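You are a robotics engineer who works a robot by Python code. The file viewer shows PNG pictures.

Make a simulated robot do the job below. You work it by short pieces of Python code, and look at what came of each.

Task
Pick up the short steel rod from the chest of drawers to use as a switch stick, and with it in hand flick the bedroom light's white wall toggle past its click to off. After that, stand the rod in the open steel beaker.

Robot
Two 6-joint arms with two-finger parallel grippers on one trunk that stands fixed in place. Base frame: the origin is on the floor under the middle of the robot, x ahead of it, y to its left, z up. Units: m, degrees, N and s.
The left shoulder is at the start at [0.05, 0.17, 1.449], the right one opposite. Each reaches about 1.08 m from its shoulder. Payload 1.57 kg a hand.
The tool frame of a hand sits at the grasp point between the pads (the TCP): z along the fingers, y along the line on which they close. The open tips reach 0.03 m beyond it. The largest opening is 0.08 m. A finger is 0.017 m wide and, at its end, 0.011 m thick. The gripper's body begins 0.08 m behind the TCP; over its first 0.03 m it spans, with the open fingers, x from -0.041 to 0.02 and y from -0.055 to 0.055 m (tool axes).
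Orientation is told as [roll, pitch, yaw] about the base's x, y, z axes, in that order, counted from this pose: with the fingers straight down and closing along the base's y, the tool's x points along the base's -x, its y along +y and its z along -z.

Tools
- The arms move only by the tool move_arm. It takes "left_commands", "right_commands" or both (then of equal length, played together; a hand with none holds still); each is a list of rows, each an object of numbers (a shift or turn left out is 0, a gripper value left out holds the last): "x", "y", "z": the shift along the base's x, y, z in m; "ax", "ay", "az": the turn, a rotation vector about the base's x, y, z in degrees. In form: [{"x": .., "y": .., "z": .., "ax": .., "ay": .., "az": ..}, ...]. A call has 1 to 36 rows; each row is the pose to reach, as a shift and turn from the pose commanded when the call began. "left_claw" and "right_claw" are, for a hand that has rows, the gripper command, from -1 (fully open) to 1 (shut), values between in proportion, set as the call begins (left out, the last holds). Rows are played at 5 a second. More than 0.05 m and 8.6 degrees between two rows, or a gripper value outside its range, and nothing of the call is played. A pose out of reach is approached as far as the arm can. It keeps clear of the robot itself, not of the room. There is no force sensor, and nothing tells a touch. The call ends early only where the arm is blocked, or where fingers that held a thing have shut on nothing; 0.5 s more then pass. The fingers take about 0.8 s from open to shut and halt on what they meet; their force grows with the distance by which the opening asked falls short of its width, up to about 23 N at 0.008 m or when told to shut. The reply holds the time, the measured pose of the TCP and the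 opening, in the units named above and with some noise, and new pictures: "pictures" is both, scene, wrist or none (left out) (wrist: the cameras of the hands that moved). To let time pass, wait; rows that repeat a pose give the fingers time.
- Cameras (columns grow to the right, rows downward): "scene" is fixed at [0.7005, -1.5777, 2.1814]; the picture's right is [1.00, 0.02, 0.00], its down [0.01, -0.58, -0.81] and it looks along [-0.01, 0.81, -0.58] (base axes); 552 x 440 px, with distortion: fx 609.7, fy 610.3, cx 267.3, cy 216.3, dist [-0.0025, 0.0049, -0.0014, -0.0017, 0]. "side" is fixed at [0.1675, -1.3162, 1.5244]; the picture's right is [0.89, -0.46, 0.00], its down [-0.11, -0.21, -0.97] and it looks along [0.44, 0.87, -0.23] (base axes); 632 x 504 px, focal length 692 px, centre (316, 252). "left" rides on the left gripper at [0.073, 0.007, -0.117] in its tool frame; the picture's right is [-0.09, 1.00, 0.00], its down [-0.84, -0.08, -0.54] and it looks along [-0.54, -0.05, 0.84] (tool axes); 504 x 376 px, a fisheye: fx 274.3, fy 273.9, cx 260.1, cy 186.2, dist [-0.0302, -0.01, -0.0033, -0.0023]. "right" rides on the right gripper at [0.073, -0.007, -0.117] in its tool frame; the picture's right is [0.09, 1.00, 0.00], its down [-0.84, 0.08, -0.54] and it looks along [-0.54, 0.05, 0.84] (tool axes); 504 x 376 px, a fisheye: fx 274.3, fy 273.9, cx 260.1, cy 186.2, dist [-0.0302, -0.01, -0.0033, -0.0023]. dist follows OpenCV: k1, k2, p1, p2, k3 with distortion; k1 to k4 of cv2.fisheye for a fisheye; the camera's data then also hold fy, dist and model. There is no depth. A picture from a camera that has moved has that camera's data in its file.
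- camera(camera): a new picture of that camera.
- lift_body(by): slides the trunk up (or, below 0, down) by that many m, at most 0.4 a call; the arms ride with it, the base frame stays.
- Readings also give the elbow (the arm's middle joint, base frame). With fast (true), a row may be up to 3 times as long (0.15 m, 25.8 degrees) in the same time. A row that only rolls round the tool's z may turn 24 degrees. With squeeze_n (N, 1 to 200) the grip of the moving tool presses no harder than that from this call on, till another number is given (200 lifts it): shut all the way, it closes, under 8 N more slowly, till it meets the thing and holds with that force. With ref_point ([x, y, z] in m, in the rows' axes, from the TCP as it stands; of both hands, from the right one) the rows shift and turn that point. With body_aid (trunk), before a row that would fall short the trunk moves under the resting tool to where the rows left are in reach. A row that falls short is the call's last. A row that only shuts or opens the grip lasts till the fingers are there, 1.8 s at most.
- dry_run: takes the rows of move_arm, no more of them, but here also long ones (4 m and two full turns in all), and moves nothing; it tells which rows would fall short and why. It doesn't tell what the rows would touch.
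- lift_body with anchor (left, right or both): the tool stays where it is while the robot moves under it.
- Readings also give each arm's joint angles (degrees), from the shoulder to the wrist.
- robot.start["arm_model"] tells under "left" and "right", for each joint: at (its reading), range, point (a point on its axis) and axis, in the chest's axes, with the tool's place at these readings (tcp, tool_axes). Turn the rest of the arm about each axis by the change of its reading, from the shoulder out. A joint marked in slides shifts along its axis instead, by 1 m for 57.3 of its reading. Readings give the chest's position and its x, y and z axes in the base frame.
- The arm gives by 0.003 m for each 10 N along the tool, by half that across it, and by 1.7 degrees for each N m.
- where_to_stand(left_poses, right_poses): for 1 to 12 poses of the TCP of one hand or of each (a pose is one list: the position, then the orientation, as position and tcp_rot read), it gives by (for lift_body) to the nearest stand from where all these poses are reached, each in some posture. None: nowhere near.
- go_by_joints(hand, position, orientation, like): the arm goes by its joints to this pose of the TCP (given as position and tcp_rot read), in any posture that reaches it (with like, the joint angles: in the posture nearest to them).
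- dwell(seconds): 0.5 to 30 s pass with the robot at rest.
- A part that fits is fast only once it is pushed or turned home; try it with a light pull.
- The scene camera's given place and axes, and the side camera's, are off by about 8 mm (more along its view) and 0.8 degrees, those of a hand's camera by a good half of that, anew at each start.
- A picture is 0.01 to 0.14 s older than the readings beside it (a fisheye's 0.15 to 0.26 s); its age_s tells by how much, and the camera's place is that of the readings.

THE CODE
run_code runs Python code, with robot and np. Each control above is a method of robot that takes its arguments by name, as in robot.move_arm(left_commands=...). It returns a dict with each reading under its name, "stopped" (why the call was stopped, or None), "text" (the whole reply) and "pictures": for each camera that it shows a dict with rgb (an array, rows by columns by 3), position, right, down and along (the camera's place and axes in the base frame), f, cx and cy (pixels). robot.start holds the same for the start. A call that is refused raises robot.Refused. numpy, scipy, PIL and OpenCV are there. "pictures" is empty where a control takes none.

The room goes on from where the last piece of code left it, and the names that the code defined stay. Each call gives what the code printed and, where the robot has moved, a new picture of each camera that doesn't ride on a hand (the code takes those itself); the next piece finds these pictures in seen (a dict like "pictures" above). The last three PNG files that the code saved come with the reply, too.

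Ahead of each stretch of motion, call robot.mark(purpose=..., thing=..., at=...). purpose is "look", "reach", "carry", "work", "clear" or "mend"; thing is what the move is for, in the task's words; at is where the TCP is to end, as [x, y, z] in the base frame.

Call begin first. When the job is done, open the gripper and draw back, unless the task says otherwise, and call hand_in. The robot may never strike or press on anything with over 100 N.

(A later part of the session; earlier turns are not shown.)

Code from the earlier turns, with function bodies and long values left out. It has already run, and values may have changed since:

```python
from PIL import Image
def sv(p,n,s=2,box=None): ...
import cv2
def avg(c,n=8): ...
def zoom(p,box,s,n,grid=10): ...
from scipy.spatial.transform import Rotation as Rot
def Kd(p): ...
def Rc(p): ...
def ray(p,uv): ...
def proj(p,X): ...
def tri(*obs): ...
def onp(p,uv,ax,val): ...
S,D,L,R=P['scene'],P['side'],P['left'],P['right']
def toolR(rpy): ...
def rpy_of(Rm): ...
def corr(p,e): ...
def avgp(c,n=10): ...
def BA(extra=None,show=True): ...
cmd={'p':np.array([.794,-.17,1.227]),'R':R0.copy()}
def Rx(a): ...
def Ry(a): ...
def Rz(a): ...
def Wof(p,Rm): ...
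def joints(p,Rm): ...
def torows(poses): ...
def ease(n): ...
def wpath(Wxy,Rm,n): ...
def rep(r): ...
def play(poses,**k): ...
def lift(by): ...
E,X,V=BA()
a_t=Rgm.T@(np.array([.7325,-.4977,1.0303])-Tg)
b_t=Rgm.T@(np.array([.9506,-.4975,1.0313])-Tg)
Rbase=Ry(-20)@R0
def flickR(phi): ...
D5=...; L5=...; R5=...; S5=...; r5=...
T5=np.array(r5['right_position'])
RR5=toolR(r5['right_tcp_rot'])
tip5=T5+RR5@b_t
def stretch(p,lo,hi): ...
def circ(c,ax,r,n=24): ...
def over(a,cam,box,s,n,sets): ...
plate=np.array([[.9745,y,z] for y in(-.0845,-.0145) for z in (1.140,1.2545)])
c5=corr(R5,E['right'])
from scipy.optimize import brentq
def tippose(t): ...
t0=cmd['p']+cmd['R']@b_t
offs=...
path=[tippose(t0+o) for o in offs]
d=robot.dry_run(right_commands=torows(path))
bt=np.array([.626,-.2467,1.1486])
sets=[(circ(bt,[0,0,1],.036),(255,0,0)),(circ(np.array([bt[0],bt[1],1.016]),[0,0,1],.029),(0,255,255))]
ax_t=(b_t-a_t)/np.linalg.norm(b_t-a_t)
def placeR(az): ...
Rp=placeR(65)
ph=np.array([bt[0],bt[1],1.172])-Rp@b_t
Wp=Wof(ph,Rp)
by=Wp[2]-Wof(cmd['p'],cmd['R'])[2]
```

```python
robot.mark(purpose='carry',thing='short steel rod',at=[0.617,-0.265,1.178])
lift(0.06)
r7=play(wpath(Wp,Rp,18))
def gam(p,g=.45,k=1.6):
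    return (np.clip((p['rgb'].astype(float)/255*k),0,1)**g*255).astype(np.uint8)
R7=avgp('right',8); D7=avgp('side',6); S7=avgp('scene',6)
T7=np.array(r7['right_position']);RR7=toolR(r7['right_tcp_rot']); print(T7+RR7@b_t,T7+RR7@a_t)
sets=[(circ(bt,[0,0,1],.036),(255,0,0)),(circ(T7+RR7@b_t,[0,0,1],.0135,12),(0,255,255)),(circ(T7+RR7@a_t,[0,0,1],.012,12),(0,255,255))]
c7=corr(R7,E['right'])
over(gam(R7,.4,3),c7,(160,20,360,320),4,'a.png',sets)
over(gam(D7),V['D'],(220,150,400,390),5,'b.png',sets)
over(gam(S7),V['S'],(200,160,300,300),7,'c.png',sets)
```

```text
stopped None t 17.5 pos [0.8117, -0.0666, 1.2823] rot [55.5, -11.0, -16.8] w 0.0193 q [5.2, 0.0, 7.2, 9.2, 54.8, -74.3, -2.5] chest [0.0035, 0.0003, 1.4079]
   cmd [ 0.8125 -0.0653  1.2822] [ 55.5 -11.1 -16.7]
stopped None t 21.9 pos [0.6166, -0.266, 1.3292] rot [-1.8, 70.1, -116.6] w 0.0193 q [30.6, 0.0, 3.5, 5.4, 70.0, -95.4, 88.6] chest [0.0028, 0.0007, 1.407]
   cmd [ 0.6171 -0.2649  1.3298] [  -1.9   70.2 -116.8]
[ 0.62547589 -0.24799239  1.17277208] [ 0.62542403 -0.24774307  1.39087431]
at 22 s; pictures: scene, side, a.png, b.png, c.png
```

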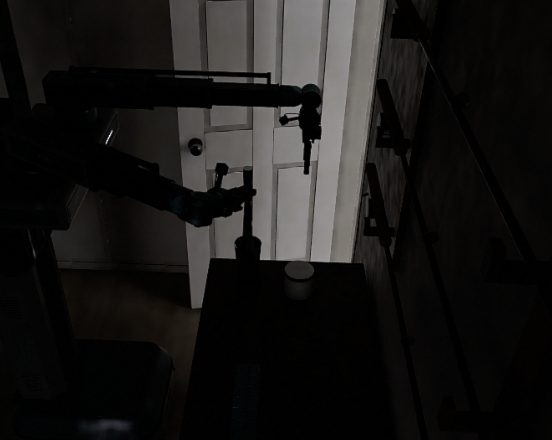

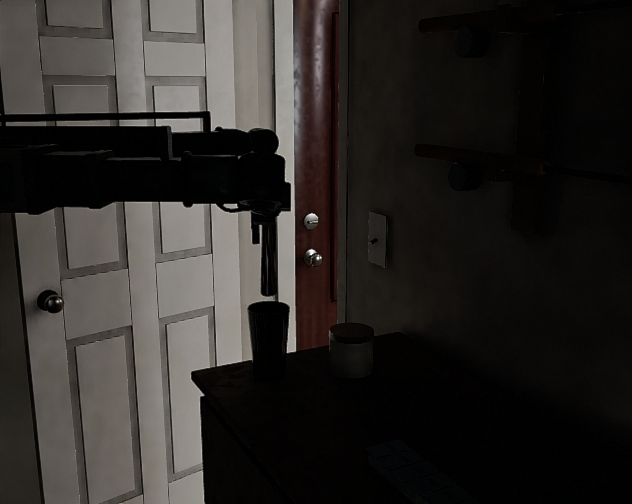

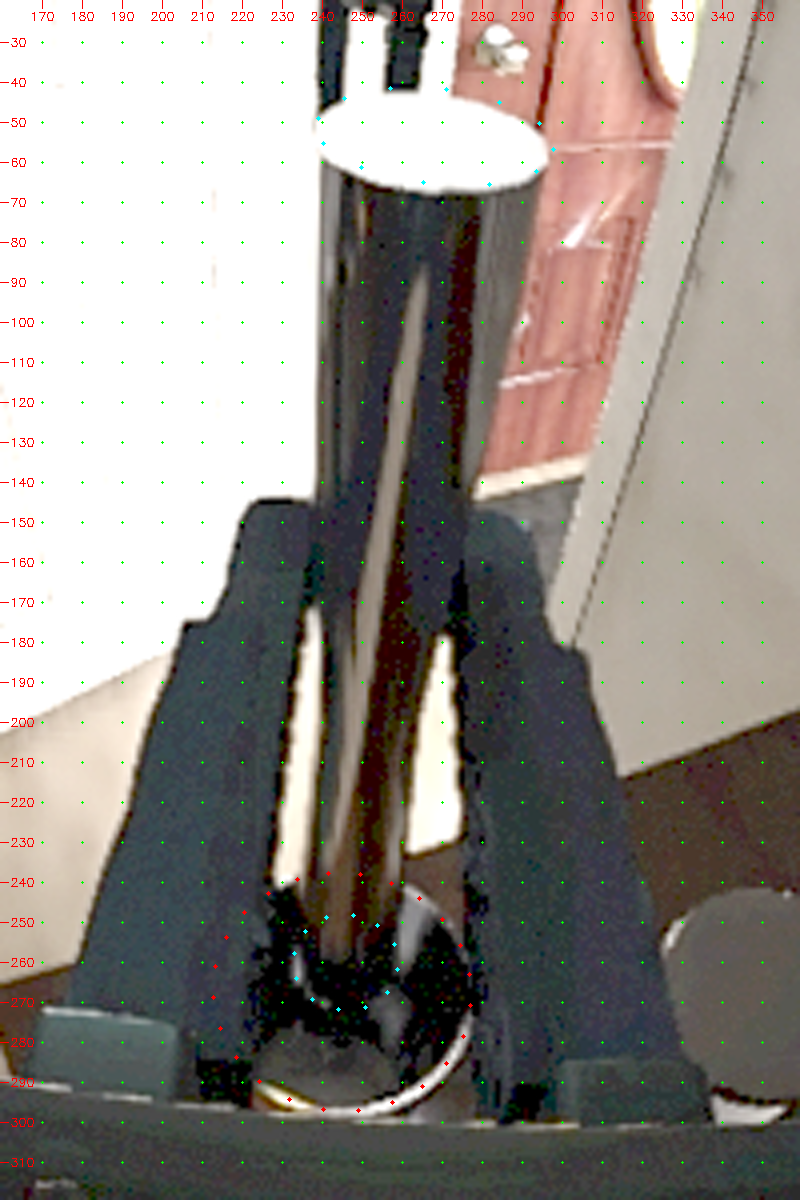

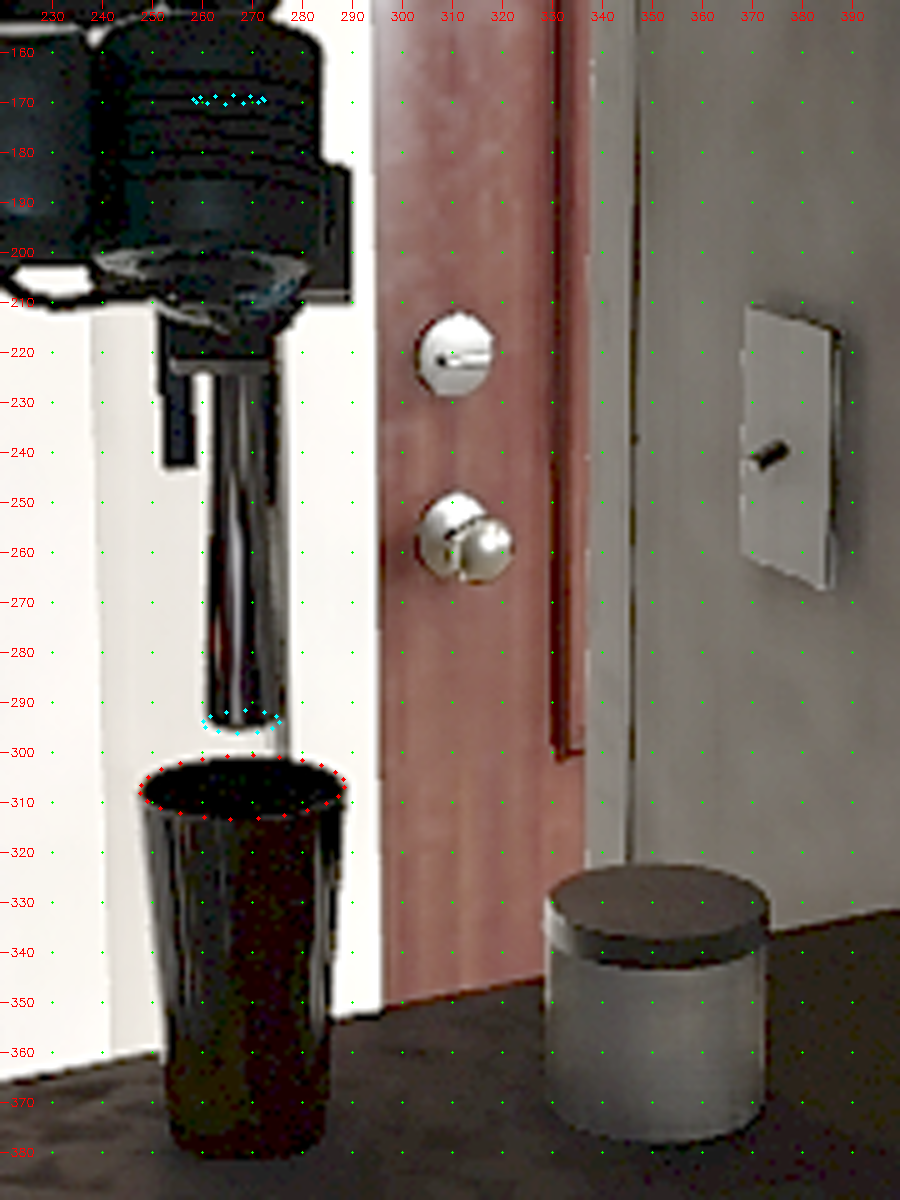

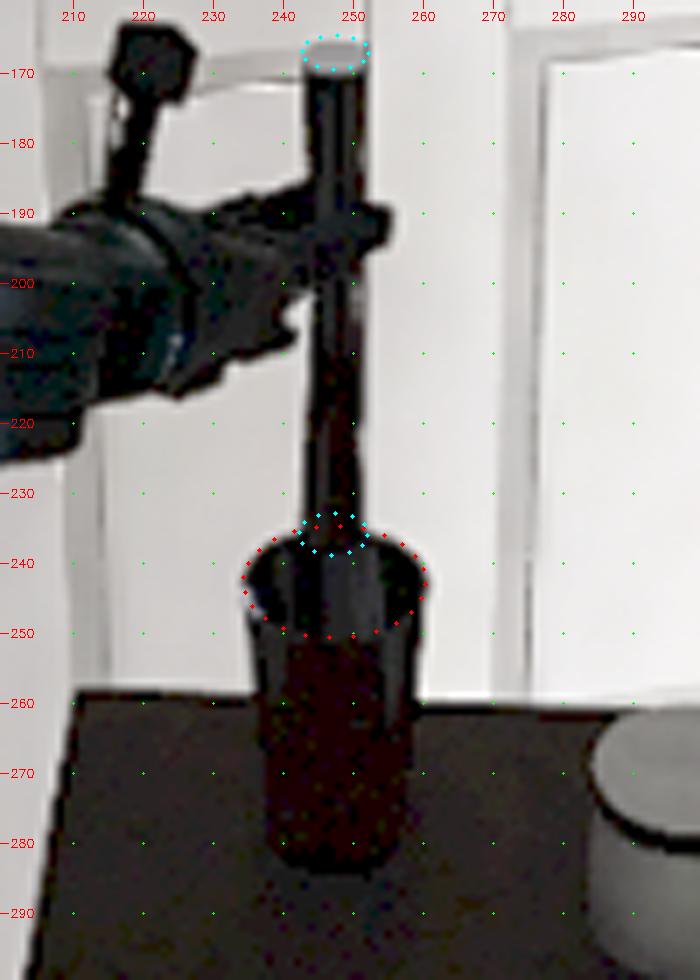

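```python
r8=lift(-0.152)
R8=avgp('right',8); D8=avgp('side',6); S8=avgp('scene',6)
T8=np.array(r8['right_position']);RR8=toolR(r8['right_tcp_rot']); print(T8+RR8@b_t,T8+RR8@a_t, r8['left_position'], r7['left_position'])
sets=[(circ(bt,[0,0,1],.036),(255,0,0)),(circ(T8+RR8@b_t,[0,0,1],.0135,12),(0,255,255)),(circ(T8+RR8@a_t,[0,0,1],.012,12),(0,255,255))]
c8=corr(R8,E['right'])
over(gam(R8,.4,3),c8,(160,20,360,320),4,'a.png',sets)
over(gam(D8),V['D'],(220,200,400,390),5,'b.png',sets)
over(gam(S8),V['S'],(200,190,300,300),7,'c.png',sets)
```

```text
stopped None t 24.2 pos [0.6157, -0.2656, 1.1808] rot [-1.6, 70.7, -116.5] w 0.0193 q [30.7, 0.0, 3.5, 5.4, 70.6, -95.5, 88.6] chest [0.0009, -0.0003, 1.2541]
   cmd [ 0.6171 -0.2649  1.1778] [  -1.9   70.2 -116.8]
[ 0.62550016 -0.24622426  1.02459088] [ 0.62419788 -0.24790283  1.24268292] [0.7942, 0.1688, 1.0336] [0.7933, 0.17, 1.1852]
at 24 s; pictures: scene, side, a.png, b.png, c.png
```

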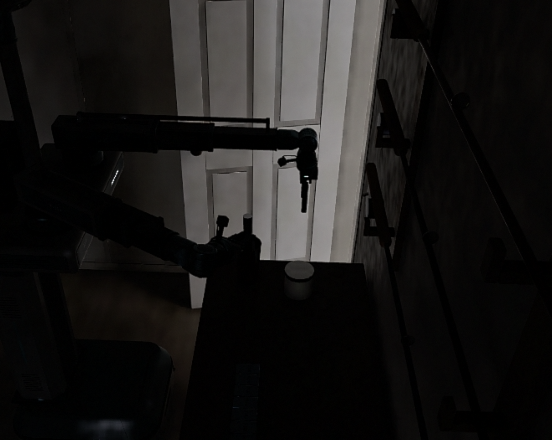

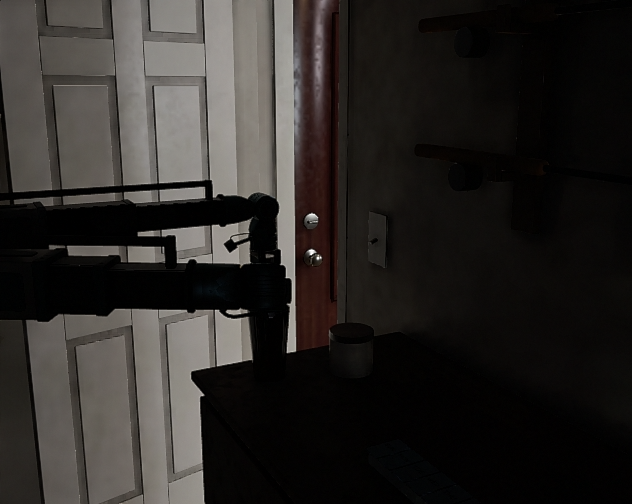

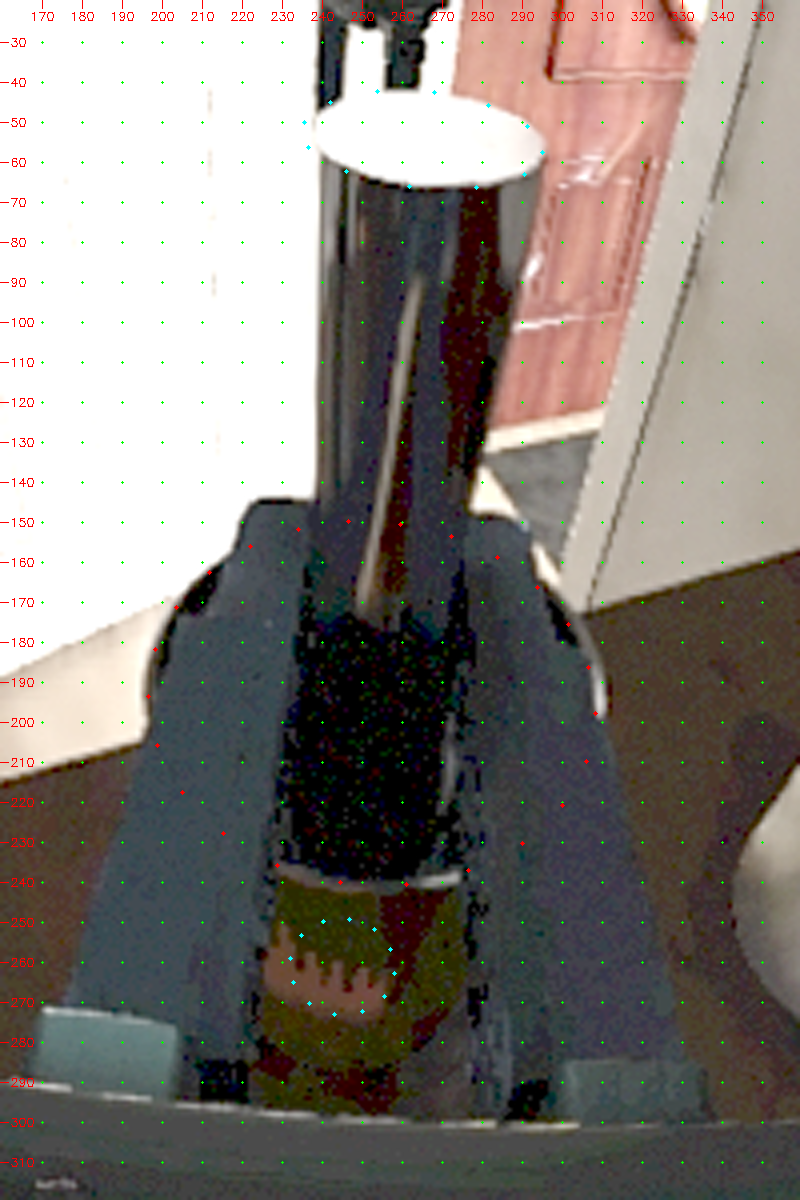

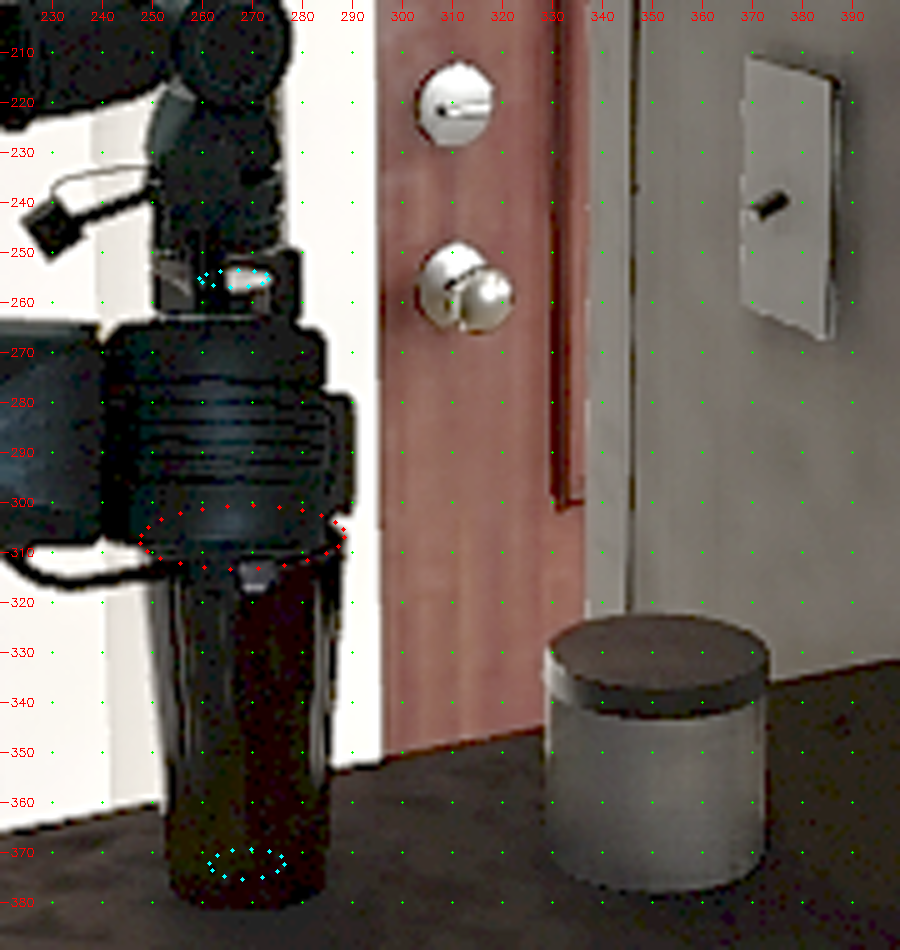

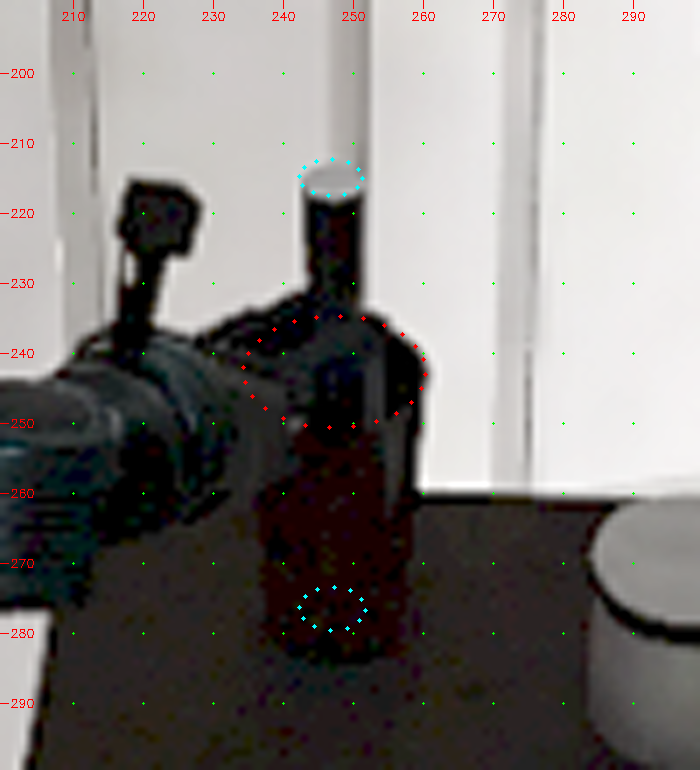

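```python
back=-0.11*np.array([np.cos(np.radians(65)),np.sin(np.radians(65)),0])
path=wpath(Wof(cmd['p'],cmd['R'])+back,cmd['R'],6)
d=robot.dry_run(right_commands=torows(path)); print(d['text'],joints(*path[-1]))
if 'short' not in d['text']:
    robot.mark(purpose='clear',thing='short steel rod',at=path[-1][0].round(3).tolist())
    r9=play([(cmd['p'],cmd['R'])],right_claw=-1)
    if r9['right_width']>.06:
        r9=play(path)
    R9=avgp('right',8); D9=avgp('side',6); S9=avgp('scene',6)
    sets=[(circ(bt,[0,0,1],.036),(255,0,0))]
    over(gam(R9,.4,2),corr(R9,E['right']),(120,0,420,300),3,'a.png',sets)
    sv(gam(D9),'b.png'); sv(gam(S9),'c.png')
```

```text
every row is in reach [  41.38     0.578   69.371 -105.605   84.911]
stopped None t 25.3 pos [0.616, -0.2649, 1.1779] rot [-2.2, 70.3, -117.2] w 0.0803 q [30.6, 0.0, 3.5, 5.4, 70.1, -95.5, 88.8] chest [0.0014, -0.0005, 1.254]
   cmd [ 0.6171 -0.2649  1.1778] [  -1.9   70.2 -116.8]
stopped None t 26.9 pos [0.5698, -0.3652, 1.1782] rot [-2.2, 70.2, -117.2] w 0.0803 q [41.6, 0.0, 4.1, 6.0, 69.3, -105.7, 84.9] chest [0.0013, -0.0007, 1.254]
   cmd [ 0.5706 -0.3646  1.1778] [  -1.9   70.2 -116.8]
at 27 s; pictures: scene, side, a.png, b.png, c.png
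```

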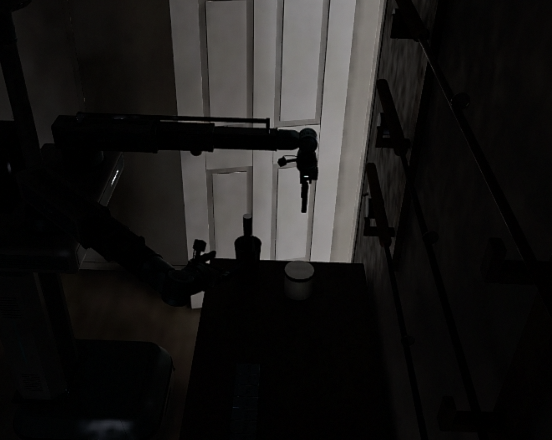

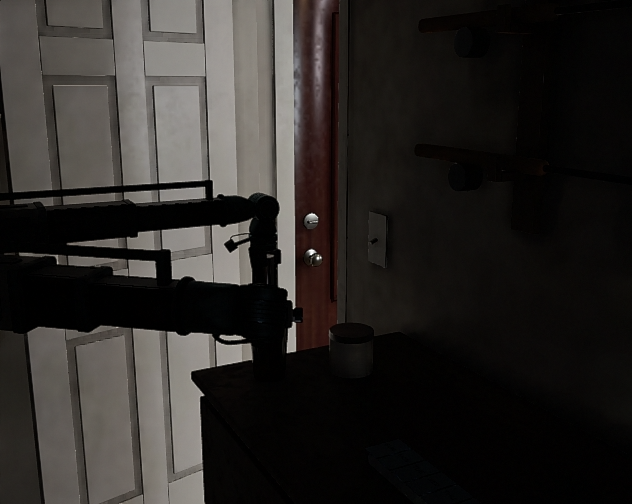

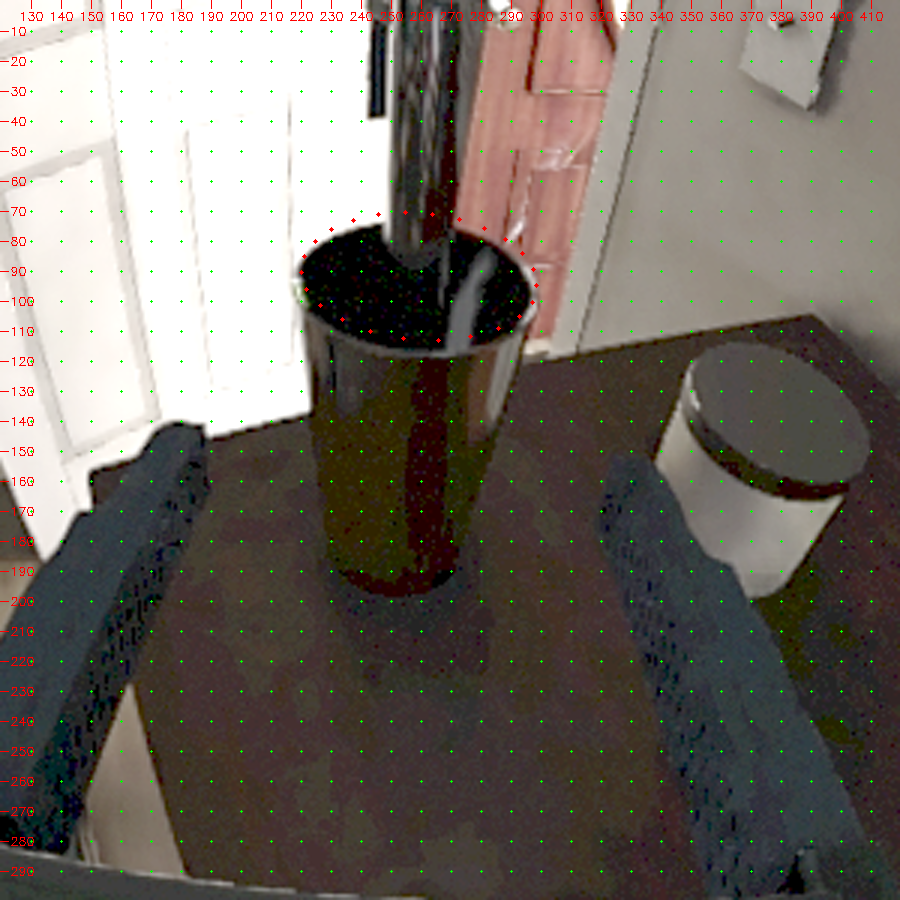

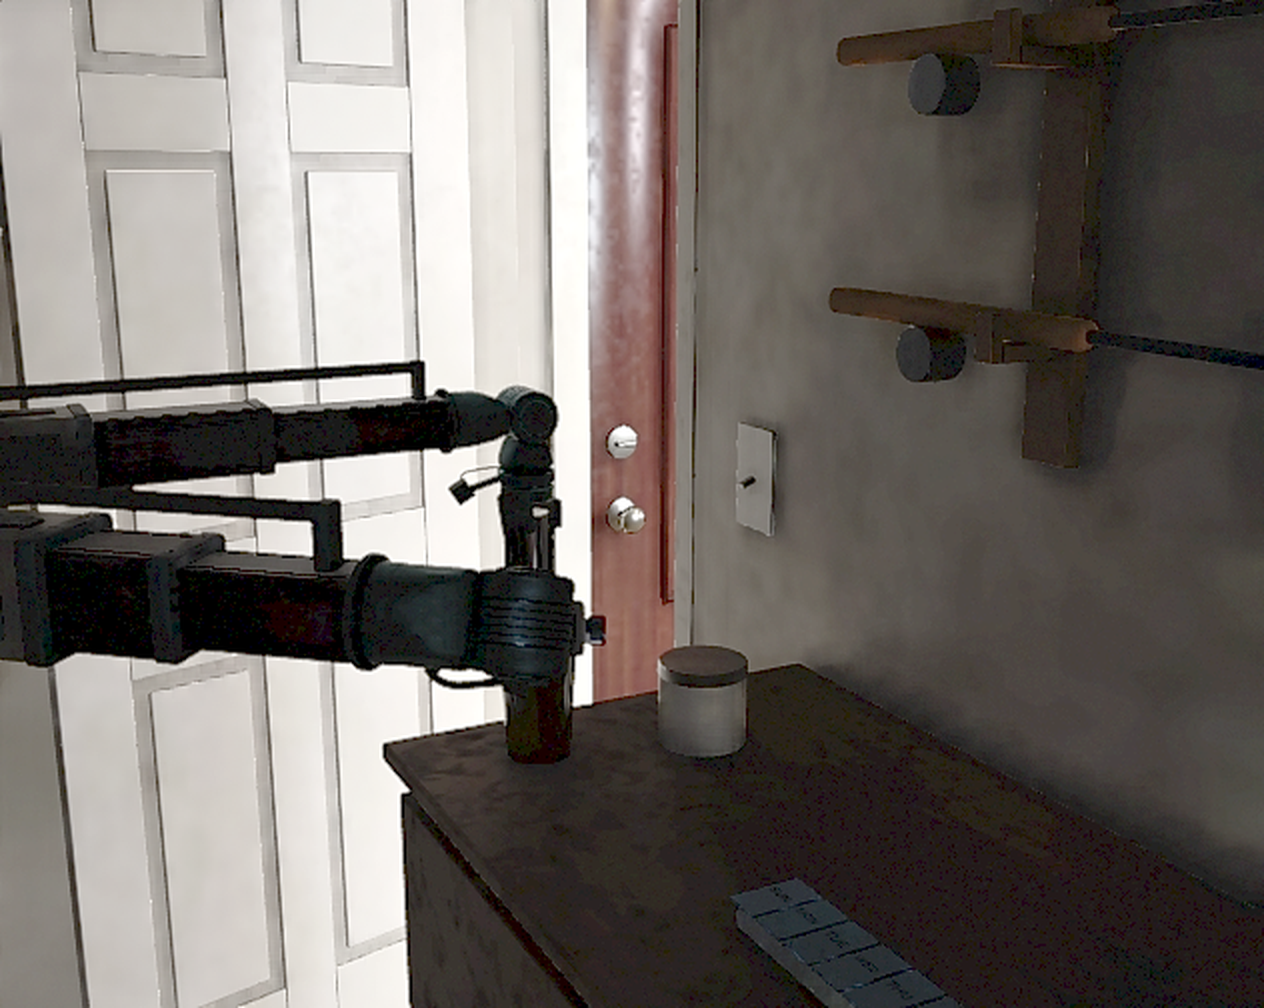

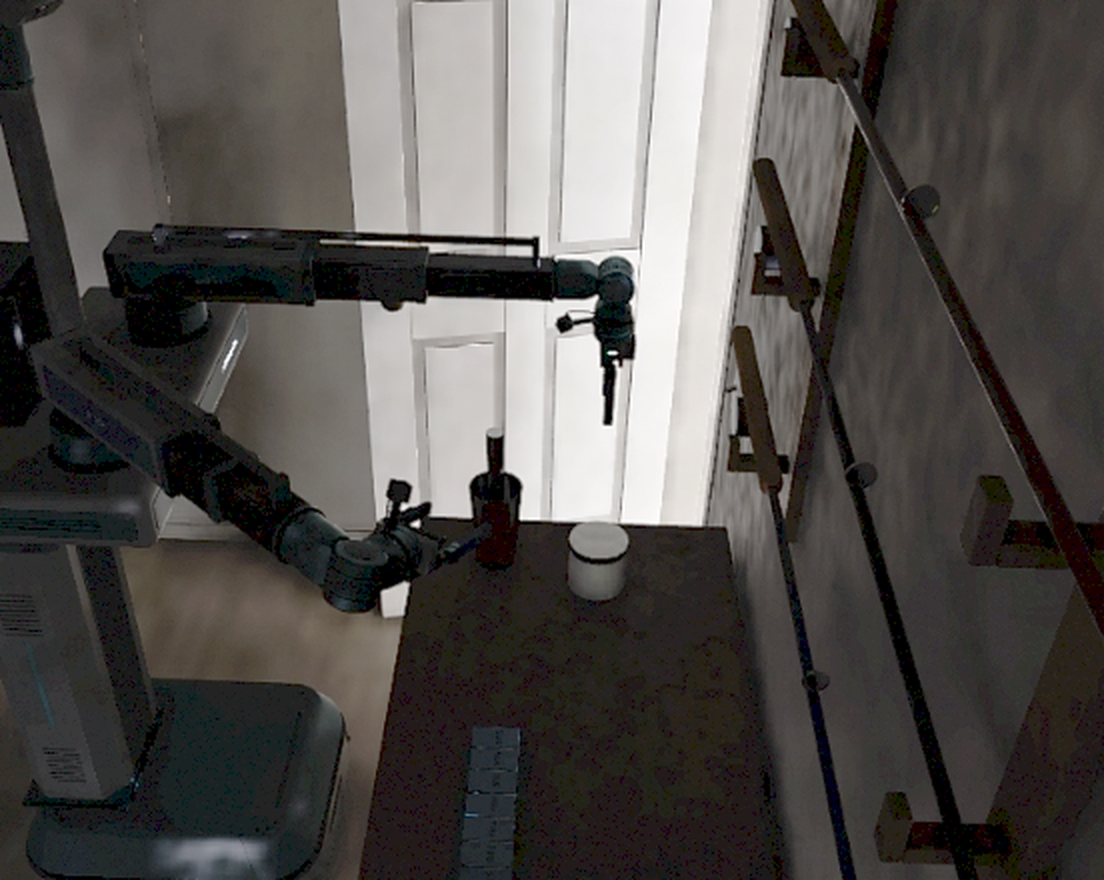

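Request:
hand_in()

```text
Handed in.
```

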